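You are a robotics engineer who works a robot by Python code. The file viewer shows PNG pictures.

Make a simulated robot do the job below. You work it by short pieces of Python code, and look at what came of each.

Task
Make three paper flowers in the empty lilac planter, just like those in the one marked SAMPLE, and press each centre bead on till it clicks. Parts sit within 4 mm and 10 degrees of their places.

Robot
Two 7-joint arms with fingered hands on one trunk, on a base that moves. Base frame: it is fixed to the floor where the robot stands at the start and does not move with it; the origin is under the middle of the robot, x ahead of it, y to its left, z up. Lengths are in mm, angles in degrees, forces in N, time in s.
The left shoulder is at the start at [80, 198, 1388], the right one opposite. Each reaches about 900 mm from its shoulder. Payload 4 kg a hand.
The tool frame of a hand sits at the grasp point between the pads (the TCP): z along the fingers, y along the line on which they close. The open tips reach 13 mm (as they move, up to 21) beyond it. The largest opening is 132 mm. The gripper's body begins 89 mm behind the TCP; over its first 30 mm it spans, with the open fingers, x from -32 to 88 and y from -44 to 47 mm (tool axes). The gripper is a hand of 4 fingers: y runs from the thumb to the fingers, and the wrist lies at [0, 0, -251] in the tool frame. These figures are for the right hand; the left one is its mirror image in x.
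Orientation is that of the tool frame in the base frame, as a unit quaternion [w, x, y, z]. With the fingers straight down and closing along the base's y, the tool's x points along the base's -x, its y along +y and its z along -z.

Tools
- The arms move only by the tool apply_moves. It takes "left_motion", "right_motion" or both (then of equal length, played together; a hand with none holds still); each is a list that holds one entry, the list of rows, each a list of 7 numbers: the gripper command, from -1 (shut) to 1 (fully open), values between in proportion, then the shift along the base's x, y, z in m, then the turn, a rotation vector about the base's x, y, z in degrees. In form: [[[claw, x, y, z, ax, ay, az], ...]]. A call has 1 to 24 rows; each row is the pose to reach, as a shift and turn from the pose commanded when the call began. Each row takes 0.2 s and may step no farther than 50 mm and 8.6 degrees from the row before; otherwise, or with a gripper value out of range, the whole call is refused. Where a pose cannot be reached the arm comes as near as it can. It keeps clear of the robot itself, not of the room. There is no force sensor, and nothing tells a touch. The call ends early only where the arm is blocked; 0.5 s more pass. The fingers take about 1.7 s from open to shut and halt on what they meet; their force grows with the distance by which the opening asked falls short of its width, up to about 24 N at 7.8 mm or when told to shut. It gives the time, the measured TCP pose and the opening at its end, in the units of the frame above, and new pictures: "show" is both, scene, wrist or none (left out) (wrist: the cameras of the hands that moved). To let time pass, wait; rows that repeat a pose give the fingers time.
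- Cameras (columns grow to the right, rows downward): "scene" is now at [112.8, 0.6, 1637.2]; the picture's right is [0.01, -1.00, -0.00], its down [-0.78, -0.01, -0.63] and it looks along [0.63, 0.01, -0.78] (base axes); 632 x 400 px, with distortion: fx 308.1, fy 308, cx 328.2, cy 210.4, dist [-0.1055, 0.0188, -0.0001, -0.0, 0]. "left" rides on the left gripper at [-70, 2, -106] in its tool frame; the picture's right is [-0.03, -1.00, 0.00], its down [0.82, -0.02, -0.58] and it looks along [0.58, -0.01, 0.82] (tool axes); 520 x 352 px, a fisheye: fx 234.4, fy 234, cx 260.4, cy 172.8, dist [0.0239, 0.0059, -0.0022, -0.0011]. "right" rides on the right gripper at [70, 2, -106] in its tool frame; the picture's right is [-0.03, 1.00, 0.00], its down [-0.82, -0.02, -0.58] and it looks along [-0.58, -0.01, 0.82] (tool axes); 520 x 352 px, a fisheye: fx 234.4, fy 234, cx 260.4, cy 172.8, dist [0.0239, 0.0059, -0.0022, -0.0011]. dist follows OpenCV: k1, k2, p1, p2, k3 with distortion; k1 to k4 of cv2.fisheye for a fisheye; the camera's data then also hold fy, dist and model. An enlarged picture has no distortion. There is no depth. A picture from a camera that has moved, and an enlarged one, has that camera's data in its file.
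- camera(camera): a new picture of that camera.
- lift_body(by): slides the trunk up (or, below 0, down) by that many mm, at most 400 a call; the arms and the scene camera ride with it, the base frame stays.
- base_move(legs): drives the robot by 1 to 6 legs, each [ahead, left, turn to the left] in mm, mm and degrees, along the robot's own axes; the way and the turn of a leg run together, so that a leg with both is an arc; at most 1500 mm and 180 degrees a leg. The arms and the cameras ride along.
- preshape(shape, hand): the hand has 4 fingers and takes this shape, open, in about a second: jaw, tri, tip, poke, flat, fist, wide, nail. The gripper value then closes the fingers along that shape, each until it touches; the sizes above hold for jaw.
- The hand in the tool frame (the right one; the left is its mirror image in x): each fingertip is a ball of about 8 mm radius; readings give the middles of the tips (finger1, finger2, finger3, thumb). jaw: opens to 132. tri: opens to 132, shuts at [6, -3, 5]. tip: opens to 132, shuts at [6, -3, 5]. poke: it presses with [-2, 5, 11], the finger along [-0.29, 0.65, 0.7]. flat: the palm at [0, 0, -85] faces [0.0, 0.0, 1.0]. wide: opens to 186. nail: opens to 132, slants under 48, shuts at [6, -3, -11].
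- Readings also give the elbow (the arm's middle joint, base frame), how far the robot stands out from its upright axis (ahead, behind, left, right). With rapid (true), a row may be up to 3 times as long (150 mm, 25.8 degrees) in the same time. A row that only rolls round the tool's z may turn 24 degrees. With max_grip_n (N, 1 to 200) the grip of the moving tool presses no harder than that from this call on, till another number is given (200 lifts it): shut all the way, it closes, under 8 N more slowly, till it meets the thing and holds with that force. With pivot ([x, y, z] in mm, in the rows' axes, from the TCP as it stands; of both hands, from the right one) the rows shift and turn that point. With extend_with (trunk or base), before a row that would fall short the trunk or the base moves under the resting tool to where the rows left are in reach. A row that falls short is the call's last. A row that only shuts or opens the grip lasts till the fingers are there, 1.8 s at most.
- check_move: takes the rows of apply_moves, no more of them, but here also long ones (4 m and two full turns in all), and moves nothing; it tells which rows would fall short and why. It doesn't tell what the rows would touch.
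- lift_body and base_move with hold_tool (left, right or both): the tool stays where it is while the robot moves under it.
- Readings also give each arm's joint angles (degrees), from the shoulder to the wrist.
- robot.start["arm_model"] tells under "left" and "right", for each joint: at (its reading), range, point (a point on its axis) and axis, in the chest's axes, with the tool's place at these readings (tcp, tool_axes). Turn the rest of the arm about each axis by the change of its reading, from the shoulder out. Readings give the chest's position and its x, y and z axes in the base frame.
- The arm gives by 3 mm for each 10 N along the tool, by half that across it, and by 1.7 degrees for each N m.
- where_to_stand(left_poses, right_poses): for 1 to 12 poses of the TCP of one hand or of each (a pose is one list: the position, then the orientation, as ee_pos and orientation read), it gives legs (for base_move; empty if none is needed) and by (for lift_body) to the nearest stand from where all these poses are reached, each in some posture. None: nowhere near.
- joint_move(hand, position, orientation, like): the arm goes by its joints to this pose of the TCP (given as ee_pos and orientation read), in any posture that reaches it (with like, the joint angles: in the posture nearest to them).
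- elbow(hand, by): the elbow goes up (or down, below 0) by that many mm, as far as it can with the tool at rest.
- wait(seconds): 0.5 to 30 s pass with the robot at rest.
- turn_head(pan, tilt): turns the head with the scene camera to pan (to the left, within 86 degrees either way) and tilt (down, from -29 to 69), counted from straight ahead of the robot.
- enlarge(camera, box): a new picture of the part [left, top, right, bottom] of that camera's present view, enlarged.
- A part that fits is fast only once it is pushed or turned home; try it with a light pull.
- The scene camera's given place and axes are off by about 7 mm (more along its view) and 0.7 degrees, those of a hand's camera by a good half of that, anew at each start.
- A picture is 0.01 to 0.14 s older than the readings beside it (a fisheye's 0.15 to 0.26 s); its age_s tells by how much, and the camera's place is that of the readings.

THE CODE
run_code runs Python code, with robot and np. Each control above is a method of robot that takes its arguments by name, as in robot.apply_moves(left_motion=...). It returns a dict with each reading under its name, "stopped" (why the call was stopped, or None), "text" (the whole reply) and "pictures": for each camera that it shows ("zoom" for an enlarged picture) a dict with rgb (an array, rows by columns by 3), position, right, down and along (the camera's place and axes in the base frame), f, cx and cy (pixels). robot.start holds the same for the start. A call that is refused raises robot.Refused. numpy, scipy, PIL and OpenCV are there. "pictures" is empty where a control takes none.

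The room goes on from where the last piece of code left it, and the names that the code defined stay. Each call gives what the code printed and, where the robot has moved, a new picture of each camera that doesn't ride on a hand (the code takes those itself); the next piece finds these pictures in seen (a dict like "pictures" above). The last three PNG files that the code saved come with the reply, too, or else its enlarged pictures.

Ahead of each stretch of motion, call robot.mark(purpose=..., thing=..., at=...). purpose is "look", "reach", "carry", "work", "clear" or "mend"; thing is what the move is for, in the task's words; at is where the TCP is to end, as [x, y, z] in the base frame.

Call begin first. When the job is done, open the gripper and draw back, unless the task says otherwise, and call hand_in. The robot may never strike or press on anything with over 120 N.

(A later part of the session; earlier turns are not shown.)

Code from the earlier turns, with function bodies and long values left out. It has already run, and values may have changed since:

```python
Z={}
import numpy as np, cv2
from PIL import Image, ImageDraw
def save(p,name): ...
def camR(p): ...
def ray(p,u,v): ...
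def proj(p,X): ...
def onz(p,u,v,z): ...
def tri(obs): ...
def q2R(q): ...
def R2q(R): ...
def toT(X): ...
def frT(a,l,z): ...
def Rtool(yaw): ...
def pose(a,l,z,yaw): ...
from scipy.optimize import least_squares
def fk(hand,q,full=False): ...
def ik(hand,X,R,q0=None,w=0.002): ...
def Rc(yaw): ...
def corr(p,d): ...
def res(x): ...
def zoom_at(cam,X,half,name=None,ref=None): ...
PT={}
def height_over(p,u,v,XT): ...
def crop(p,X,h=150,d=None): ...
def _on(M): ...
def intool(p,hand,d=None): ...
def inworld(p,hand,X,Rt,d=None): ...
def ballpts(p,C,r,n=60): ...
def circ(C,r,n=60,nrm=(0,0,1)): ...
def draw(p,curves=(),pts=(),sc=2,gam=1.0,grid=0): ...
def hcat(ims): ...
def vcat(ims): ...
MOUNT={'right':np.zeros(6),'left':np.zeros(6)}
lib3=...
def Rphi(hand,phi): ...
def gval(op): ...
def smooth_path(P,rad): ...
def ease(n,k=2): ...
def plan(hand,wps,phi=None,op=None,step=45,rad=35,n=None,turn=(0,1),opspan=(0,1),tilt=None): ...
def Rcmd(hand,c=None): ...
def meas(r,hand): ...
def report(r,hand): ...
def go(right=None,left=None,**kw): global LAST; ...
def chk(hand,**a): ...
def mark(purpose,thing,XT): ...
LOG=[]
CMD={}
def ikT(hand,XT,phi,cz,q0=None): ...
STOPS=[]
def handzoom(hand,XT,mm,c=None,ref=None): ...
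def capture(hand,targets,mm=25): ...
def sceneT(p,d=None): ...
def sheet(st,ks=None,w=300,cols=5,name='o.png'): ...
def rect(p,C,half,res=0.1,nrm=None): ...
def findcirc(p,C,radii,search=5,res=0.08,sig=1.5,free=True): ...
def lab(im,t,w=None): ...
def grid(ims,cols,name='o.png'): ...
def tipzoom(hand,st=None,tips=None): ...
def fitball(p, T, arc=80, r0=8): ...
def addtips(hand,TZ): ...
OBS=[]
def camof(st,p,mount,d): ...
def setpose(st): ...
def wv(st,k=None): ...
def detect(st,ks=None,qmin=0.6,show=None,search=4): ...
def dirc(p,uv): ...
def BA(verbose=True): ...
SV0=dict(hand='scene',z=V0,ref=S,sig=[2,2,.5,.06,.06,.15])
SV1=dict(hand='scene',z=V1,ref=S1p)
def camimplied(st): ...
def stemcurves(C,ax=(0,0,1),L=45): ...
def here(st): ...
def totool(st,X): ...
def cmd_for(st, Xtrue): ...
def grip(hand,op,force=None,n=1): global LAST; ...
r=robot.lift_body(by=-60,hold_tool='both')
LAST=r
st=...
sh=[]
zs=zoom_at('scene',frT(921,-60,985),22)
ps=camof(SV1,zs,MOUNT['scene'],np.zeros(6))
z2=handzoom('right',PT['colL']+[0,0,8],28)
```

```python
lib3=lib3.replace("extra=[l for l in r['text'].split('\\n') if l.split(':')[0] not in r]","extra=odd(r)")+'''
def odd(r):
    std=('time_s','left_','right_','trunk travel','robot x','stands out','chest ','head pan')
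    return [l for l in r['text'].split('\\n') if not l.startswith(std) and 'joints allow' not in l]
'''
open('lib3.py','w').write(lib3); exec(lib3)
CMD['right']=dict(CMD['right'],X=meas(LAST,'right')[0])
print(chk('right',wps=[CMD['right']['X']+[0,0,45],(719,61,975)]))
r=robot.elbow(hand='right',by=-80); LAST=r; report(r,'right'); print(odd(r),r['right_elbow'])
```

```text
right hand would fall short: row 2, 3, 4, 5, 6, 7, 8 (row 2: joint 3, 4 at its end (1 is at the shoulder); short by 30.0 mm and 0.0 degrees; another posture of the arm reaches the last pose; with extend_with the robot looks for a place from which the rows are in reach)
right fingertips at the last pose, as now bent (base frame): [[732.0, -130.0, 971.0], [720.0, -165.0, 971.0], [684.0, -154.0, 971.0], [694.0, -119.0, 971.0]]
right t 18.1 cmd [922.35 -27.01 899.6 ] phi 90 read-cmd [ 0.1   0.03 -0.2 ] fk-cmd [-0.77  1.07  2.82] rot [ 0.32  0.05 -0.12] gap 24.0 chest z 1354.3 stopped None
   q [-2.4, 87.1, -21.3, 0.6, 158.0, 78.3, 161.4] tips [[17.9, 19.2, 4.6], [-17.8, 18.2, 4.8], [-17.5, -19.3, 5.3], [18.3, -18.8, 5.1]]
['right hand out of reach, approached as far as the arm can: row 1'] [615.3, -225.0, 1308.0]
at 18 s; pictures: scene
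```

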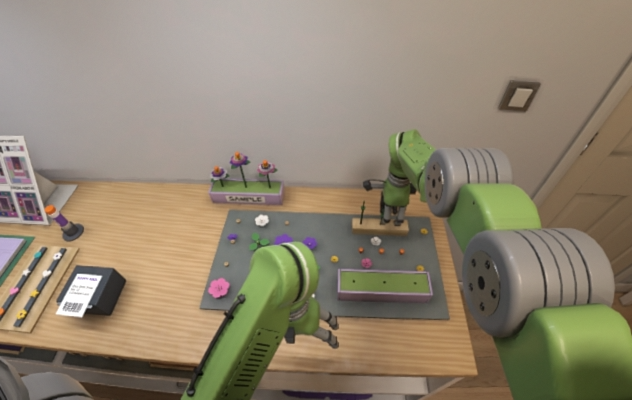

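```python
r=robot.lift_body(by=38,hold_tool='both'); LAST=r; report(r,'right'); print(odd(r),r['right_elbow'],r['trunk travel left (down, up)'])
r=robot.elbow(hand='right',by=-80); LAST=r; report(r,'right'); print(odd(r),r['right_elbow'],r['trunk travel left (down, up)'])
```

```text
right t 20.0 cmd [922.35 -27.01 899.6 ] phi 90 read-cmd [1.03 1.45 1.3 ] fk-cmd [0.37 2.27 1.11] rot [ 0.32  0.05 -0.12] gap 24.0 chest z 1381.7 stopped None
   q [-2.4, 78.4, -27.8, 23.9, 154.2, 88.5, 157.6] tips [[17.9, 19.2, 4.6], [-17.8, 18.2, 4.8], [-17.5, -19.3, 5.3], [18.3, -18.8, 5.1]]
[] [598.8, -223.0, 1270.9] [-792.0, 48.0]
right t 20.8 cmd [922.35 -27.01 899.6 ] phi 90 read-cmd [1.06 1.35 1.4 ] fk-cmd [-0.22  0.69  1.94] rot [ 0.32  0.05 -0.12] gap 24.0 chest z 1379.2 stopped None
   q [-2.4, 73.2, -27.1, 34.3, 151.0, 96.2, 154.4] tips [[17.9, 19.2, 4.6], [-17.8, 18.2, 4.8], [-17.5, -19.3, 5.3], [18.3, -18.8, 5.1]]
['right hand out of reach, approached as far as the arm can: row 1'] [586.7, -218.8, 1241.9] [-792.0, 48.0]
at 21 s; pictures: scene
```

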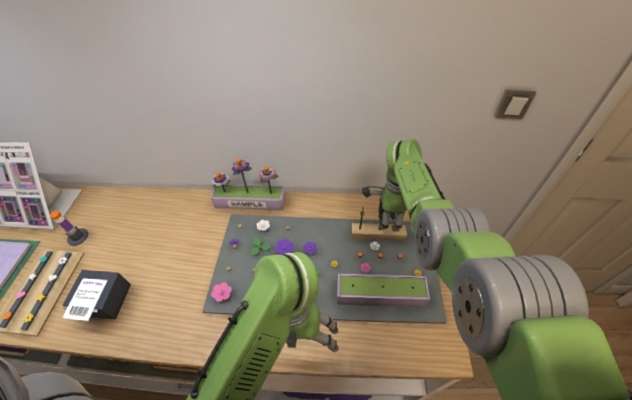

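```python
r=robot.lift_body(by=-50,hold_tool='right'); LAST=r; report(r,'right'); report(r,'left'); print(odd(r),r['right_elbow'],r['trunk travel left (down, up)'])
import re
def cmdtips(hand):
    t=robot.check_move(**{hand+'_motion':[[[gval(CMD[hand]['op']),0,0,0,0,0,0]]]})['text']
    return t
print(cmdtips('right'))
for h in('right','left'): CMD[h]=dict(CMD[h],X=meas(LAST,h)[0])
st=capture('right',{'colS':np.r_[PT['colS'],22],'hL':PT['hL'],'hM':PT['hM'],'pinkS':PT['pinkS'],'whiteS':PT['whiteS'],'hR':PT['hR']},mm=18)
sh=[]; detect(st,['hL','hM','hR','pinkS','whiteS'],show=sh); BA(False); print(st['d'],here(st)[0],len(sh))
f=findcirc(wv(st,'colS'),PT['colS'],[6.9],search=3); print(f['X'],f['r'],f['q'],totool(st,f['X']))
draw(wv(st,'colS'),stemcurves(PT['colS']),sc=1,gam=.7).save('o.png')
```

```text
right t 22.3 cmd [922.35 -27.01 899.6 ] phi 90 read-cmd [-0.59  0.24  0.9 ] fk-cmd [-0.85  0.96  1.77] rot [ 0.32  0.05 -0.12] gap 24.0 chest z 1334.7 stopped None
   q [-2.4, 65.7, -22.8, 51.3, 141.8, 115.5, 145.2] tips [[17.9, 19.2, 4.6], [-17.8, 18.2, 4.8], [-17.5, -19.3, 5.3], [18.3, -18.8, 5.1]]
left t 22.3 cmd [545.42 203.92 987.02] phi 1.1 read-cmd [  0.54  -0.51 -50.22] fk-cmd [  0.94  -0.51 -48.42] rot [-0.02  0.11  0.  ] gap 131.9 chest z 1334.7 stopped None
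   q [-30.0, -56.0, 82.9, 85.5, 120.4, 147.3, -119.6] tips [[-18.0, 74.1, 5.5], [17.9, 74.2, 5.3], [17.7, -74.2, 5.0], [-18.0, -73.8, 4.8]]
[] [575.7, -216.2, 1164.3] [-742.0, 98.0]
every row is in reach
right fingertips at the last pose, as now bent (base frame): [[902.0, -272.0, 895.0], [891.0, -306.0, 895.0], [854.0, -295.0, 895.0], [864.0, -261.0, 895.0]]
[-0.28  0.25 -0.42 -0.01 -0.02 -0.02] [921.48 -26.52 900.08] 4
[922.77  -7.57 902.34] [6.85] 0.5972222222222222 [18.96  1.25 -2.18]
at 22 s; pictures: scene, o.png
```

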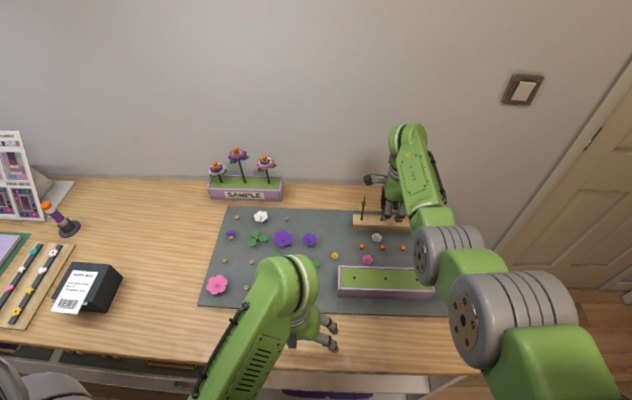

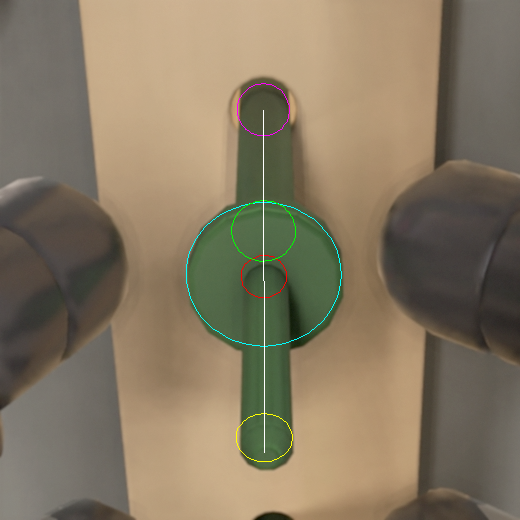

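```python
mark('reach','short stem',CMD['right']['X']+[1.2,1.0,-9.5])
go(right=dict(wps=[CMD['right']['X']+[1.2,1.0,-9.5]],op=16))
st=capture('right',{'colS':np.r_[PT['colS'],22]}); st['d']=STOPS[-2]['d'].copy()
p=intool(st['z']['colS'],'right'); f=findcirc(p,[18.5,0,-11.7],[6.9],search=3); print(f['X'],f['r'],f['q'])
im1=draw(p,[circ(f['X'],6.9)]+[ballpts(p,np.array(T),8) for T in LAST['right_fingertips']],sc=1,gam=.7)
im1.save('o.png')
```

```text
right t 23.0 cmd [922.96 -25.77 891.  ] phi 90 read-cmd [0.43 0.21 0.3 ] fk-cmd [0.72 0.89 2.27] rot [ 0.32  0.05 -0.12] gap 18.8 chest z 1334.7 stopped None
   q [-2.5, 66.2, -22.3, 48.1, 143.6, 112.1, 147.1] tips [[17.9, 14.2, 4.0], [-17.7, 14.1, 3.5], [-17.6, -14.3, 4.9], [17.6, -15.3, 4.0]]
[ 18.52   0.85 -11.7 ] [6.8] 0.625
at 23 s; pictures: scene, o.png
```

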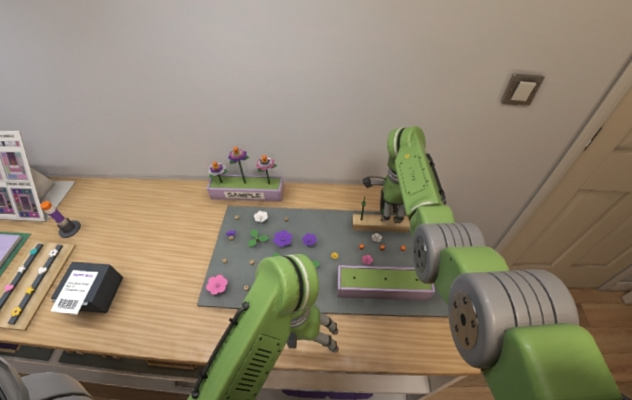

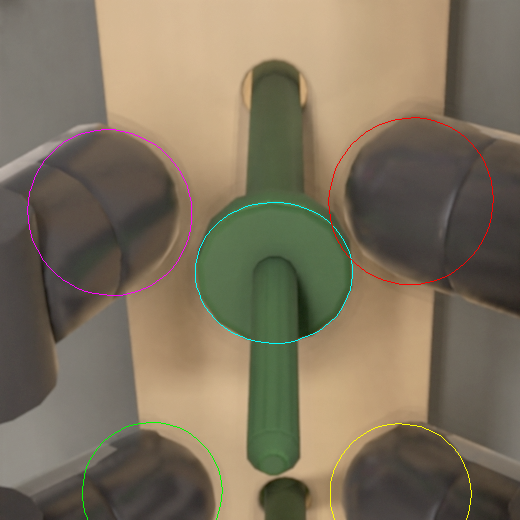

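```python
grip('right',0,force=5)
st=capture('right',{'colS':np.r_[PT['colS'],22]}); st['d']=STOPS[-2]['d'].copy()
p=intool(st['z']['colS'],'right'); f=findcirc(p,[18.5,0,-11.7],[6.9],search=3); print(f['X'],f['r'],f['q'])
im1=draw(p,[circ(f['X'],6.9)]+[ballpts(p,np.array(T),8) for T in LAST['right_fingertips']],sc=1,gam=.7)
hcat([im1,Image.fromarray(st['ref']['rgb']).resize((780,528))]).save('o.png')
```

```text
right t 24.2 cmd [922.96 -25.77 891.  ] phi 90 read-cmd [0.3  0.27 0.  ] fk-cmd [0.41 0.42 1.8 ] rot [ 0.23  0.11 -0.12] gap 2.5 chest z 1334.7 stopped None
   q [-2.5, 66.1, -22.3, 48.2, 143.5, 112.1, 147.1] tips [[18.1, 8.3, 4.7], [-17.1, 5.5, 3.9], [-17.6, -6.0, 3.8], [18.2, -9.3, 4.7]]
[ 18.05  -0.44 -11.7 ] [6.87] 0.6944444444444444
at 24 s; pictures: scene, o.png
```

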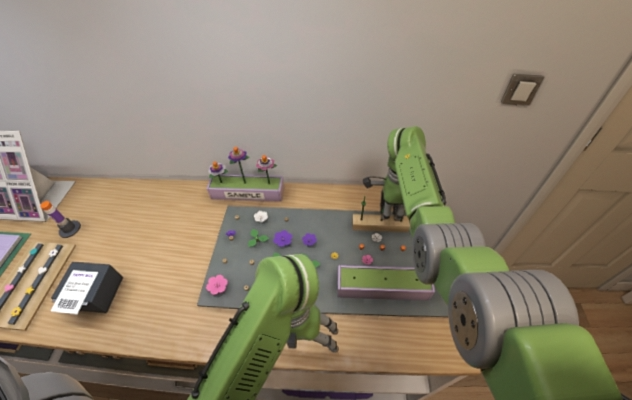

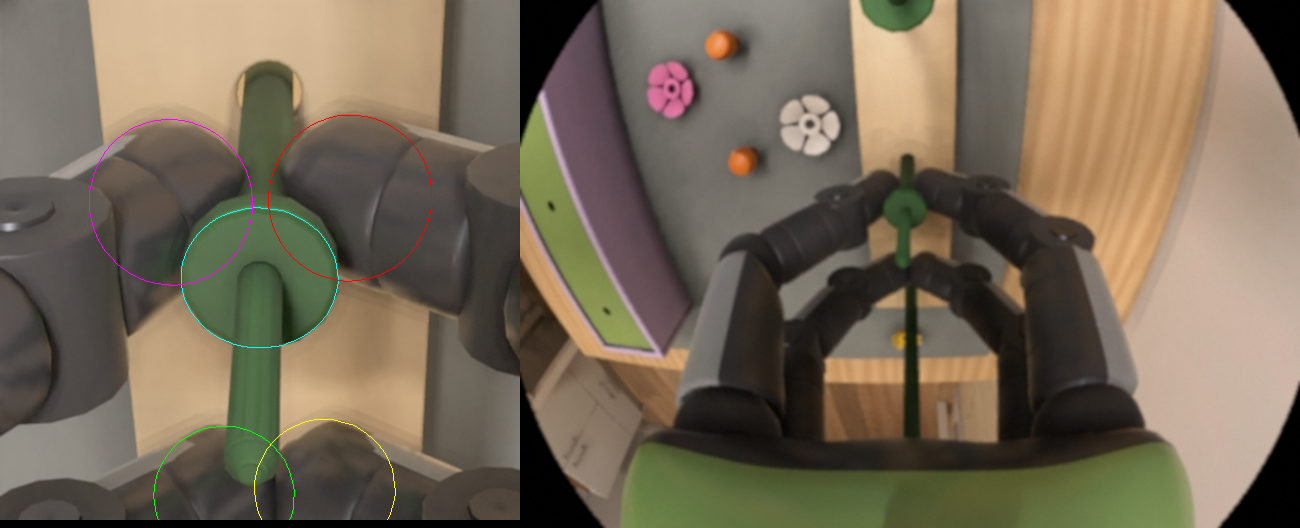

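```python
mark('carry','short stem',(719,61,915))
go(right=dict(wps=[CMD['right']['X']+[0,0,48]],step=16))
X=CMD['right']['X']
st=capture('right',{'stem':np.r_[X+[0,18,-25],45],'hL':PT['hL'],'hM':PT['hM'],'pinkS':PT['pinkS'],'whiteS':PT['whiteS'],'hR':PT['hR']},mm=18)
zs=zoom_at('scene',frT(922,-10,910),35)
hcat([draw(wv(st,'stem'),sc=1,gam=.7),Image.fromarray(zs['rgb'])]).save('o.png')
```

```text
right t 25.4 cmd [922.96 -25.77 939.  ] phi 90 read-cmd [-1.44  0.18  1.  ] fk-cmd [-1.3   0.87  2.74] rot [ 0.25 -0.05 -0.12] gap 1.7 chest z 1334.7 stopped None
   q [-2.5, 65.2, -21.9, 58.5, 135.2, 126.9, 138.7] tips [[18.1, 8.3, 4.7], [-17.1, 5.5, 3.9], [-17.6, -6.0, 3.8], [18.2, -9.3, 4.7]]
at 25 s; pictures: scene, o.png
```

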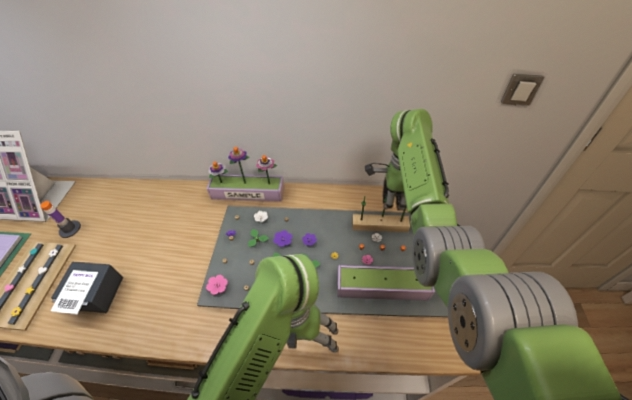

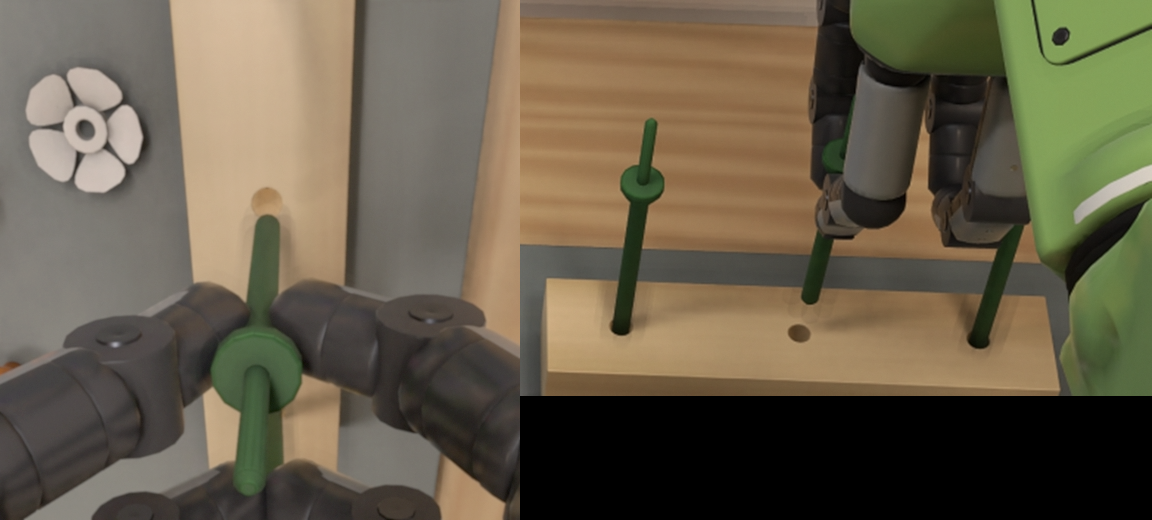

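```python
sh=[]; detect(st,['hL','hM','hR','pinkS','whiteS'],show=sh); BA(False); print(st['d'],here(st)[0]-st['c']['X'],len(sh))
T=PT['hL']+[0,-18,74]
print(chk('right',wps=[(890,-20,968),(T[0],T[1],972),T]))
go(right=dict(wps=[(890,-20,968),(T[0],T[1],972),T],step=40))
X=CMD['right']['X']
st=capture('right',{'stem':np.r_[X+[0,18,-25],45],'end':np.r_[X+[0,18,-68],14],'hL':PT['hL'],'hM':PT['hM'],'pinkS':PT['pinkS'],'whiteS':PT['whiteS'],'hR':PT['hR'],'crownA':PT['crownA'],'crownC':PT['crownC']},mm=18)
def scenecap(targets,half=26):
    ref=robot.camera(camera='scene')['pictures']['scene']; s=dict(hand='scene',ref=ref,z={},d=np.zeros(6)); rc=corr(ref,MOUNT['scene'])
    for k in targets:
        X=targets[k] if isinstance(targets,dict) else PT[k]
        s['z'][k]=zoom_at('scene',frT(*X[:3]),X[3] if len(X)>3 else half,ref=rc)
    return s
ss=scenecap({'end':np.r_[X+[0,18,-45],35],**{k:PT[k] for k in('hL','hM','hR','pinkS','whiteS','crownA','purpM','purpL','whiteM','leafA')}})
vcat([hcat([draw(wv(st,'stem'),sc=1,gam=.7),draw(wv(st,'end'),[circ(PT['hL'],3.42)],sc=1,gam=.7)]),draw(wv(ss,'end'),[circ(PT['hL'],3.42)],sc=1)]).save('o.png')
```

```text
[-0.03 -0.53 -4.77 -0.03 -0.04  0.02] [-1.47 -0.35 -3.77] 2
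every row is in reach
right fingertips at the last pose, as now bent (base frame): [[722.0, -127.0, 946.0], [708.0, -161.0, 947.0], [697.0, -157.0, 947.0], [704.0, -122.0, 946.0]]
right t 27.9 cmd [719.15  61.54 951.63] phi 90 read-cmd [-0.56 -0.29 -1.43] fk-cmd [-1.18 -0.15  1.11] rot [ 0.11 -0.23 -0.12] gap 2.2 chest z 1399.9 stopped None
   q [-16.3, 30.4, -27.5, 115.9, 104.8, 165.1, 122.3] tips [[18.1, 8.3, 4.7], [-17.1, 5.5, 3.9], [-17.6, -6.0, 3.8], [18.2, -9.3, 4.7]]
at 28 s; pictures: scene, o.png
```

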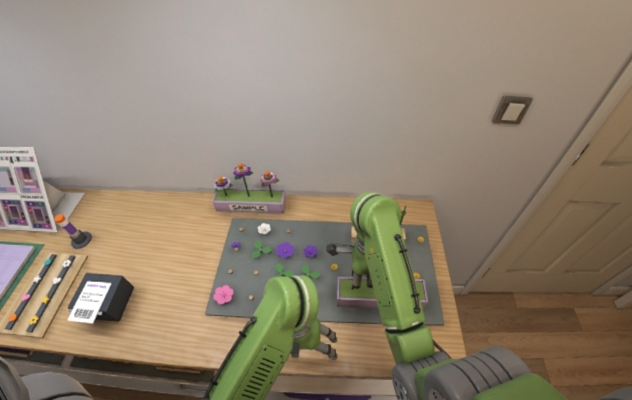

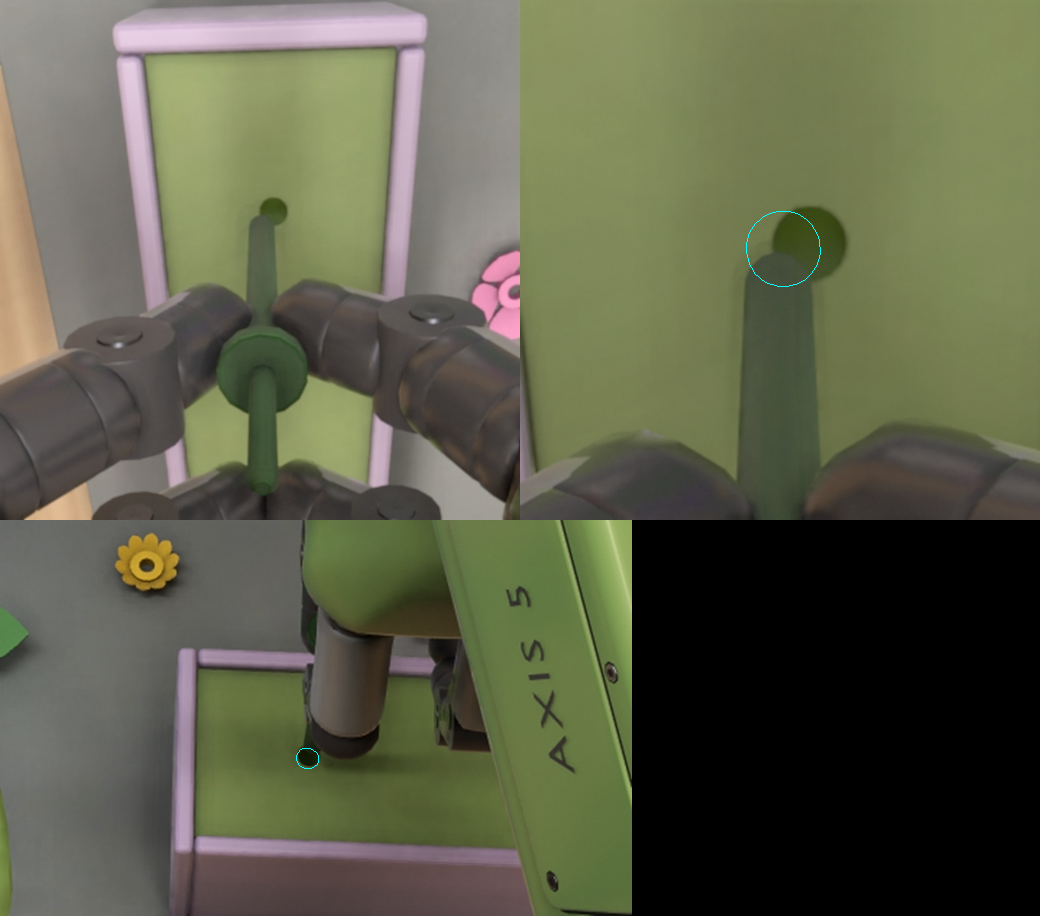

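```python
OBS[:]=[o for o in OBS if o[0] is not STOPS[-2] and not(o[1]=='colS')]
sh=[]; detect(st,show=sh,qmin=.5); detect(ss,show=sh); grid(sh,8,'o1.png'); BA()
print(here(st)[0]-st['c']['X'],totool(st,PT['hL']))
z2=zoom_at('scene',frT(*(PT['hL']+[0,0,8])),10); ss['z']['e2']=z2
draw(wv(ss,'e2'),[circ(PT['hL'],3.42)],sc=2,gam=.5).save('o.png')
```

```text
cost 20.9181859894989 419
scene [-3.22 -4.24  1.22  0.4   0.27 -0.34]
right [ 0.25  0.43 -4.99 -0.27  0.01  0.32]
left [ 0.  0.  0.  0.  0. -0.]
scene [ 0.09 -0.14 -0.01 -0.01 -0.01  0.01] 18 rms 0.05
scene [ 0.42  0.09  0.08 -0.   -0.01  0.01] 15 rms 0.07
right [ 0.16 -1.15 -0.62 -0.   -0.01 -0.01] 9 rms 0.02
right [ 1.15 -0.17 -0.78  0.01 -0.02  0.02] 7 rms 0.02
right [-0.01  0.47 -1.53 -0.02  0.03 -0.  ] 7 rms 0.03
right [-0.27 -0.04  0.85 -0.01  0.04 -0.02] 4 rms 0.01
right [ 0.22  0.    1.67 -0.05  0.05 -0.03] 4 rms 0.04
right [-0.11  0.19 -0.56 -0.02 -0.02 -0.01] 4 rms 0.02
right [-2.43  0.18  1.94  0.07 -0.37 -0.01] 5 rms 0.04
scene [-0.25  0.11 -0.05  0.01  0.01 -0.01] 6 rms 0.06
colL [922.04 -67.09 962.13] 3 | colM [923.3   52.96 932.11] 4 | crownA [808.86 130.12 831.83] 4 | crownB [ 916.65 -146.52  831.82] 4 | crownC [ 785.41 -114.22  831.83] 2 | hL [719.6   79.46 877.03] 5 | hM [718.96  -0.41 877.02] 8 | hR [718.3  -80.34 877.03] 9 | leafA [856.86 360.1  839.93] 3 | leafB [778.22 282.8  839.93] 2 | leafC [777.67 204.96 839.94] 2 | pinkL [701.58 439.08 839.94] 2 | pinkM [700.84 283.5  839.94] 2 | pinkS [799.3   38.23 831.84] 9 | purpL [856.08 282.15 839.94] 3 | purpM [855.42 204.28 839.93] 3 | whiteL [699.7  205.47 839.94] 2 | whiteM [934.29 359.95 839.94] 3 | whiteS [874.83   6.9  831.83] 9 | 
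[-2.99 -0.11  0.52] [17.84  2.7  75.19]
at 28 s; pictures: o1.png, o.png
```

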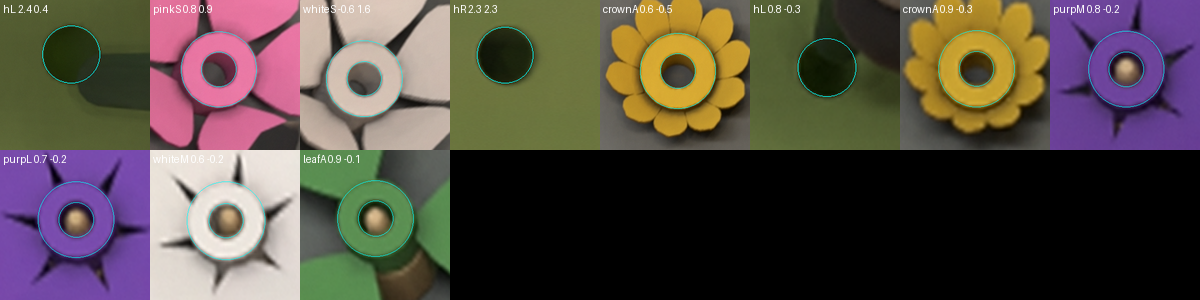

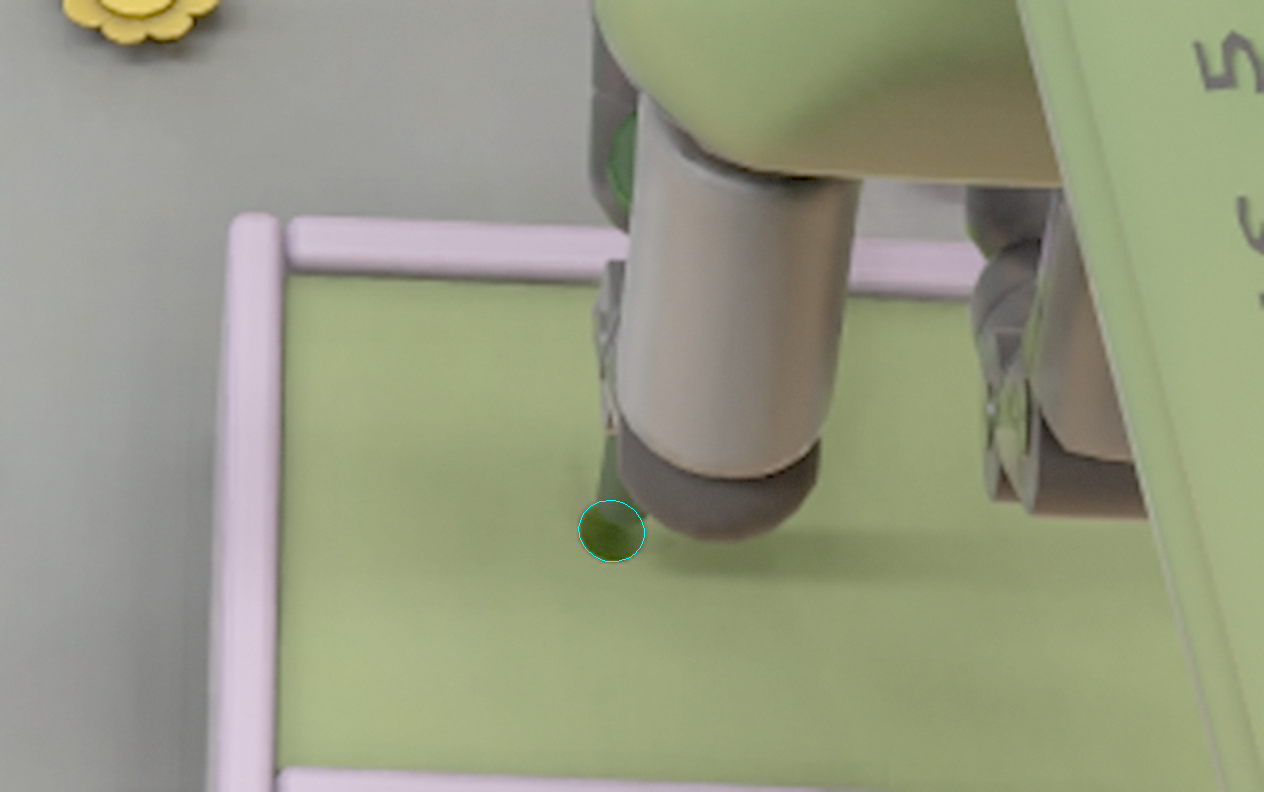

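```python
E,e=tri([(wv(st,'end'),258,285),(wv(ss,'e2'),623/2,501/2)]); print('end',E,e,E-PT['hL'],totool(st,E))
p=intool(st['z']['stem'],'right'); f=findcirc(p,[18,0,-11.7],[6.9],search=3); print(f['X'],f['r'],f['q'])
o,d=ray(p,262,483); print('tip',o+d*(-40-o[2])/d[2])
# anything changed since?
z=handzoom('right',CMD['right']['X']+[0,18,-68],14); print(np.abs(z['rgb'].astype(float)-st['z']['end']['rgb']).mean())
hcat([Image.fromarray(st['z']['end']['rgb']),Image.fromarray(z['rgb'])]).save('o.png')
print(LAST['text'])
```

```text
end [716.78  79.37 889.77] [0.23, 0.23] [-2.82 -0.09 12.74] [17.78  0.   62.43]
[ 18.08   0.24 -11.7 ] [6.82] 0.7638888888888888
tip [ 18.63   0.39 -40.  ]
2.7503365384615384
time_s: 27.9
left_ee_pos: [582.1, 42.3, 936.6]
left_orientation: [-0.001, 0.132, 0.991, 0.0]
left_finger_gap: 131.9
left_shape: jaw
left_fingertips: [[-18.0, 74.1, 5.5], [17.9, 74.2, 5.3], [17.7, -74.2, 5.0], [-18.0, -73.8, 4.8]]
left_joint angles: [-29.9, -45.0, 61.6, 91.3, 127.6, 137.9, -112.5]
left_elbow: [367.6, 254.0, 1131.3]
right_ee_pos: [706.9, -142.9, 950.2]
right_orientation: [0.001, 0.801, 0.599, 0.002]
right_finger_gap: 2.2
right_shape: tri
right_fingertips: [[18.1, 8.3, 4.7], [-17.1, 5.5, 3.9], [-17.6, -6.0, 3.8], [18.2, -9.3, 4.7]]
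right_joint angles: [-16.3, 30.4, -27.5, 115.9, 104.8, 165.1, 122.3]
right_elbow: [416.3, -148.6, 1089.1]
right joints allow a turn about the tool's z of: [40.0, -320.0]
trunk travel left (down, up): [-743.0, 97.0]
robot x, y, heading: [262.8, 64.7, -15.1]
stands out: [540.0, 275.0, 335.0, 282.0]
chest position: [266.6, 59.9, 1399.9]
chest axes: [[0.9649, -0.2626, -0.0023], [0.2626, 0.9649, -0.0001], [0.0022, -0.0005, 1.0]]
head pan, tilt: [0.7, 50.8]
at 28 s; pictures: o.png
```

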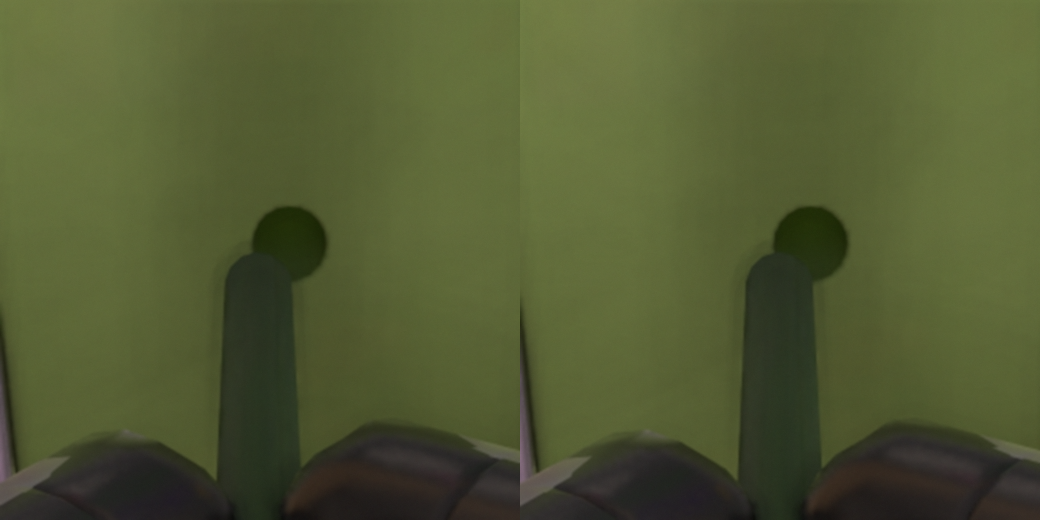

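```python
r=robot.elbow(hand='right',by=45); LAST=r; report(r,'right'); print(odd(r),r['right_elbow'])
def loc(st,show=None,qmin=.5,ks=None):
    """pose of one stop against the fixed map"""
    setpose(st); detect(st,ks,show=show,qmin=qmin); ob=[o for o in OBS if o[0] is st]
    X=np.array([PT[o[1]] for o in ob]); D=np.array([dirc(o[2],o[3]) for o in ob])
    sig=np.array([1,1,.5,.06,.06,.08] if st['hand']=='scene' else [1.5,1.5,1.2,.15,.15,.15])
    def res(d):
        q=camof(st,ob[0][2],MOUNT[st['hand']],d); c=(X-q['position'])@np.array([q['right'],q['down'],q['along']]).T
        return np.r_[((c-D*(c*D).sum(1)[:,None])/0.15).ravel(),d/sig]
    if ob:
        so=least_squares(res,np.zeros(6),loss='soft_l1'); st['d']=so.x
        print('loc',st['hand'],[o[1] for o in ob],'d',st['d'],'maxres',round(np.abs(so.fun[:-6]).max()*.15,2),*(['true-cmd',here(st)[0]-st['c']['X']] if st['hand']!='scene' else []))
    return st
X=CMD['right']['X']
LMh={k:PT[k] for k in('hL','hM','hR','pinkS','whiteS','crownA','crownC')}
st=loc(capture('right',{'end':np.r_[X+[0,18,-68],14],**LMh},mm=18))
print(totool(st,PT['hL']))
draw(wv(st,'end'),[circ(PT['hL'],3.42)],sc=1,gam=.7).save('o.png')
```

```text
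right t 29.2 cmd [719.15  61.54 951.63] phi 90 read-cmd [-1.12 -0.15 -1.43] fk-cmd [-3.26  1.16 -0.42] rot [ 0.18 -0.14 -0.12] gap 2.2 chest z 1399.6 stopped None
   q [-16.3, 30.4, -27.6, 115.7, 104.8, 165.1, 122.2] tips [[18.1, 8.3, 4.7], [-17.1, 5.5, 3.9], [-17.6, -6.0, 3.8], [18.2, -9.3, 4.7]]
[] [421.1, -147.4, 1090.1]
loc right ['hL', 'hR', 'pinkS', 'whiteS', 'crownA'] d [ 0.04 -0.62  0.24 -0.02  0.03  0.  ] maxres 0.02 true-cmd [-1.08 -0.77 -1.19]
[18.55  1.42 73.44]
at 29 s; pictures: scene, o.png
```

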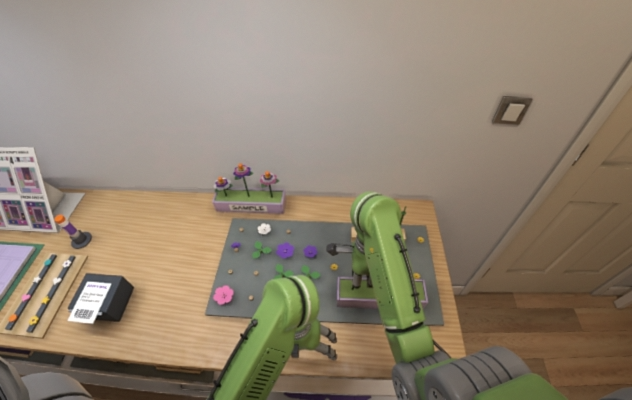

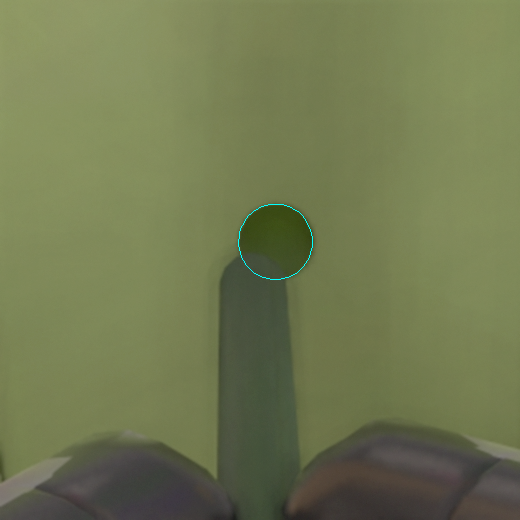

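```python
go(right=dict(wps=[CMD['right']['X']+[1.8,0.7,-7]]))
X=CMD['right']['X']
st=loc(capture('right',{'end':np.r_[X+[0,18,-64],14],**LMh},mm=18))
print(totool(st,PT['hL']))
p=intool(st['z']['end'],'right')
draw(p,[circ(totool(st,PT['hL']),3.42),circ([17.8,0,62.4],2.9)],sc=1,gam=.6).save('o.png')
```

```text
right t 29.9 cmd [720.95  62.24 944.63] phi 90 read-cmd [-0.55 -0.05  0.27] fk-cmd [-0.66  1.56  0.63] rot [ 0.07  0.09 -0.12] gap 2.0 chest z 1400.8 stopped None
   q [-16.3, 29.3, -25.3, 113.2, 109.4, 160.1, 126.9] tips [[18.1, 8.3, 4.7], [-17.1, 5.5, 3.9], [-17.6, -6.0, 3.8], [18.2, -9.3, 4.7]]
loc right ['hL', 'hR', 'pinkS', 'whiteS', 'crownA'] d [-1.11 -0.46 -0.23 -0.01  0.11 -0.04] maxres 0.04 true-cmd [-1.66 -0.51  0.04]
[17.68  0.47 67.65]
at 30 s; pictures: scene, o.png
```

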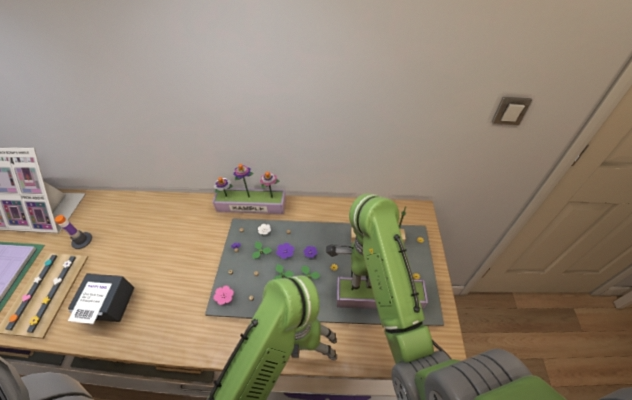

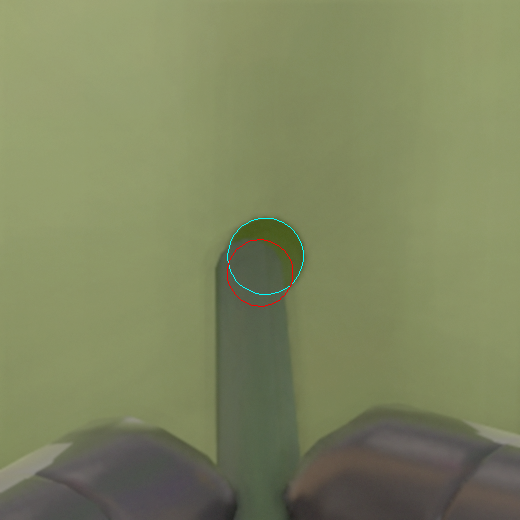

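```python
X=CMD['right']['X']
go(right=dict(wps=[X+[1.2,0,-2],X+[1.2,0,-15]],step=4,rad=1))
X=CMD['right']['X']
st=loc(capture('right',{'end':np.r_[X+[0,18,-30],30],**LMh},mm=18))
print(totool(st,PT['hL']))
p=intool(st['z']['end'],'right'); f=findcirc(p,[18,0,-11.7],[6.9],search=3); print(f['X'],f['r'],f['q'])
zs=zoom_at('scene',frT(*(PT['hL']+[0,0,20])),20)
hcat([draw(p,[circ(totool(st,PT['hL']),3.42)],sc=1,gam=.6),draw(zs,sc=1,gam=.6)]).save('o.png')
```

```text
right t 31.6 cmd [722.15  62.24 929.63] phi 90 read-cmd [-0.98  0.9   0.47] fk-cmd [-0.61  2.97  1.07] rot [ 0.16  0.02 -0.12] gap 2.0 chest z 1400.8 stopped None
   q [-16.4, 27.7, -23.3, 110.3, 116.2, 152.5, 133.7] tips [[18.1, 8.3, 4.7], [-17.1, 5.5, 3.9], [-17.6, -6.0, 3.8], [18.2, -9.3, 4.7]]
loc right ['hR', 'pinkS', 'whiteS', 'crownA'] d [-0.23 -0.88 -0.62 -0.02  0.08  0.01] maxres 0.03 true-cmd [-1.21  0.02 -0.15]
[17.11 -1.27 52.48]
[ 18.36   0.48 -11.7 ] [6.86] 0.7361111111111112
at 32 s; pictures: scene, o.png
```

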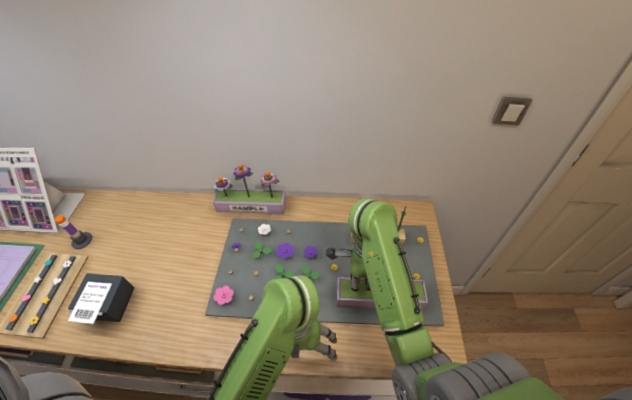

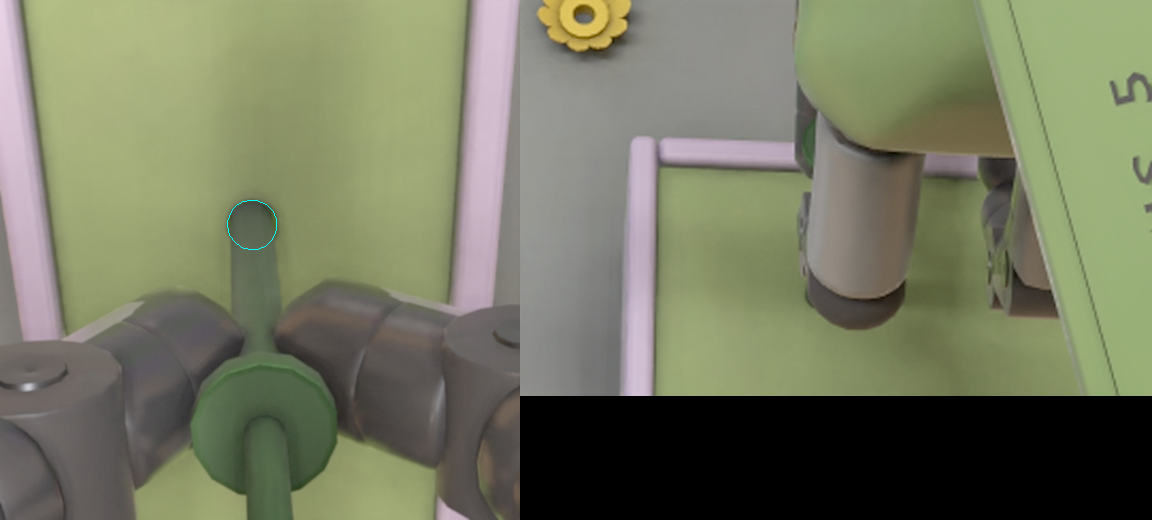

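```python
X=CMD['right']['X']
mark('work','short stem (push home)',X+[-1.2,-.8,-24])
go(right=dict(wps=[X+[-1.2,-.8,-4],X+[-1.2,-.8,-24]],step=6,rad=2))
X=CMD['right']['X']
st=loc(capture('right',{'end':np.r_[X+[0,18,10],30],**LMh},mm=18))
print(totool(st,PT['hL']))
p=intool(st['z']['end'],'right')
for z in(-11.7,-14,-16):
    f=findcirc(p,[18,0,z],[6.9],search=3); print(f['X'],f['r'],f['q'])
zs=zoom_at('scene',frT(*(PT['hL']+[0,0,30])),25)
hcat([draw(p,[circ(totool(st,PT['hL']),3.42),circ([18.3,0.4,-11.7],6.9)],sc=1,gam=.6),draw(zs,sc=1,gam=.6)]).save('o.png')
```

```text
right t 33.3 cmd [720.95  61.44 905.63] phi 90 read-cmd [-0.11  1.4   3.67] fk-cmd [-1.16  1.33  2.56] rot [ 0.34 -0.11 -0.21] gap 2.8 chest z 1399.9 stopped None
   q [-16.3, 26.0, -22.3, 107.3, 123.6, 143.7, 140.9] tips [[18.1, 8.3, 4.7], [-17.1, 5.5, 3.9], [-17.6, -6.0, 3.8], [18.0, -8.0, 3.8]]
loc right ['hM', 'hR', 'pinkS', 'whiteS', 'crownA', 'crownC'] d [-0.43 -0.77 -0.78 -0.05  0.03  0.04] maxres 0.05 true-cmd [-0.54  0.63  2.89]
[17.29 -0.87 31.55]
[ 17.12   0.7  -11.7 ] [6.99] 0.75
[ 18.35   0.74 -14.  ] [6.82] 0.7638888888888888
[ 19.42   0.77 -16.  ] [6.68] 0.7361111111111112
at 33 s; pictures: scene, o.png
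```

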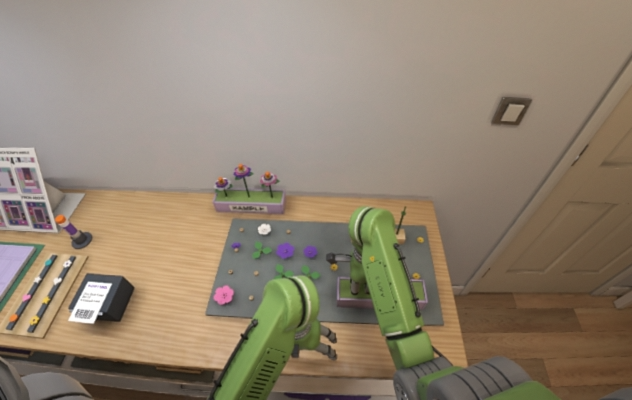

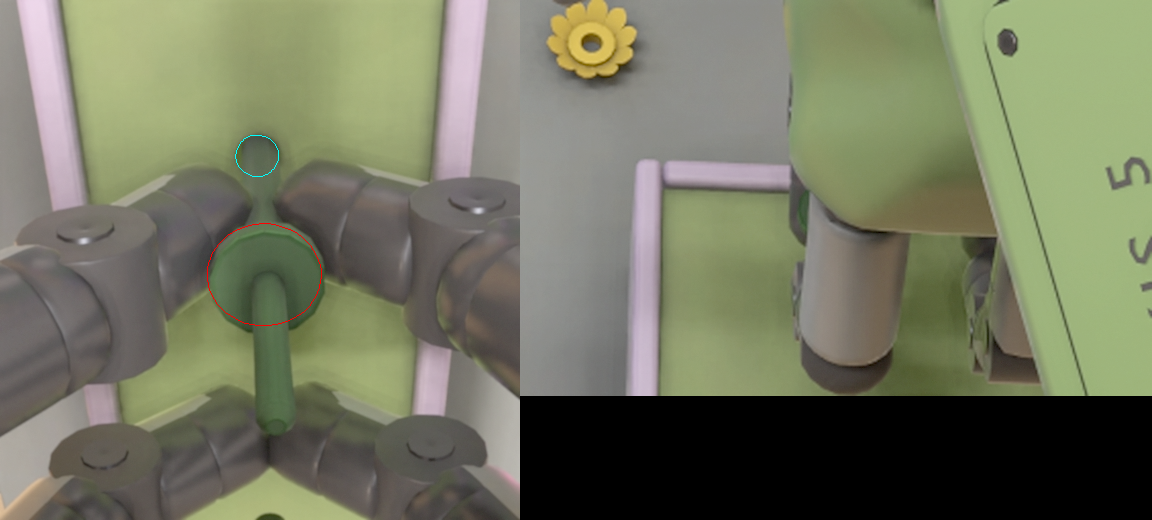

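```python
X=CMD['right']['X']
go(right=dict(wps=[X+[0,0,6.5]],step=3))
X=CMD['right']['X']
st=loc(capture('right',{'end':np.r_[X+[0,18,6],30],**LMh},mm=18))
print(totool(st,PT['hL']))
p=intool(st['z']['end'],'right')
for z in(-10,-12,-14):
    f=findcirc(p,[18,0,z],[6.9],search=3); print(f['X'],f['r'],f['q'])
hcat([draw(p,[circ(totool(st,PT['hL']),3.42),circ([18.35,0.74,-14],6.9)],sc=1,gam=.6)]).save('o.png')
```

```text
right t 34.6 cmd [720.95  61.44 912.13] phi 90 read-cmd [-0.78  0.47 -1.03] fk-cmd [-1.62  1.25  0.68] rot [ 0.16  0.02 -0.12] gap 2.1 chest z 1400.7 stopped None
   q [-16.3, 26.2, -22.3, 107.8, 122.0, 145.5, 139.4] tips [[18.1, 8.3, 4.7], [-17.1, 5.5, 3.9], [-17.6, -6.0, 3.8], [18.5, -8.4, 5.7]]
loc right ['hM', 'hR', 'pinkS', 'whiteS', 'crownA', 'crownC'] d [ 0.25 -0.67  0.81 -0.05  0.03 -0.02] maxres 0.04 true-cmd [-0.53 -0.19 -0.22]
[18.17 -0.83 34.9 ]
[ 17.02   0.31 -10.  ] [7.01] 0.7916666666666666
[ 18.07   0.35 -12.  ] [6.86] 0.7638888888888888
[ 19.13   0.39 -14.  ] [6.73] 0.7638888888888888
at 35 s; pictures: scene, o.png
```

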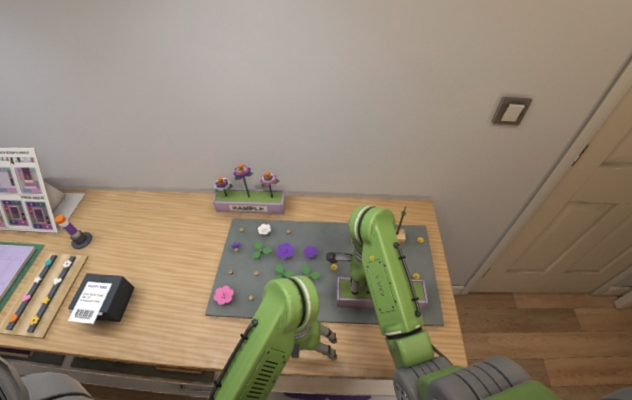

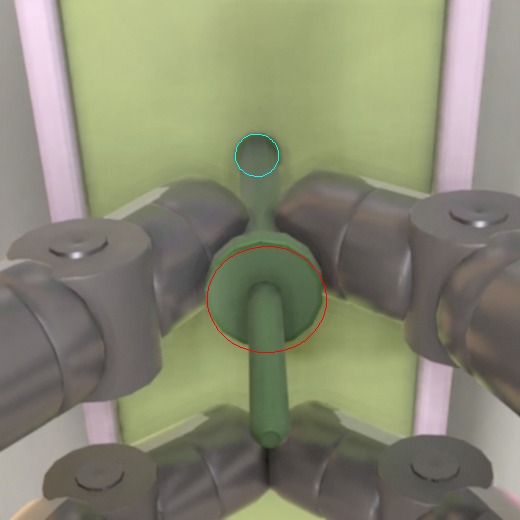

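```python
ims=[]; 
ps=wv(SV0,Z['sample']); 
# stem feet in the sample (two views)
for k in('S1','S2','S3'):
    SV0['z'][k+'f']=Z['sample']
ss2=scenecap({**{k+'f':np.r_[PT[k]+[0,0,35],30] for k in('S1','S2','S3')},**{k:np.r_[PT[k]+[0,0,h],20] for k,h in(('S1',68),('S2',128),('S3',98))},**{k:PT[k] for k in('hR','pinkL','pinkM','crownA','purpM','purpL','whiteM','leafA','leafB','leafC','purpS')}})
loc(ss2)
hcat([draw(wv(ss2,k+'f'),sc=1,gam=.8) for k in('S1','S2','S3')]).save('o.png')
Image.fromarray(np.hstack([ss2['z'][k]['rgb'] for k in('S1','S2','S3')])).save('o1.png')
```

```text
loc scene ['pinkL', 'crownA', 'purpM', 'purpL', 'whiteM', 'leafA', 'leafB', 'leafC'] d [ 0.05 -0.01  0.04  0.   -0.03  0.  ] maxres 0.11
at 35 s; pictures: o.png, o1.png
```

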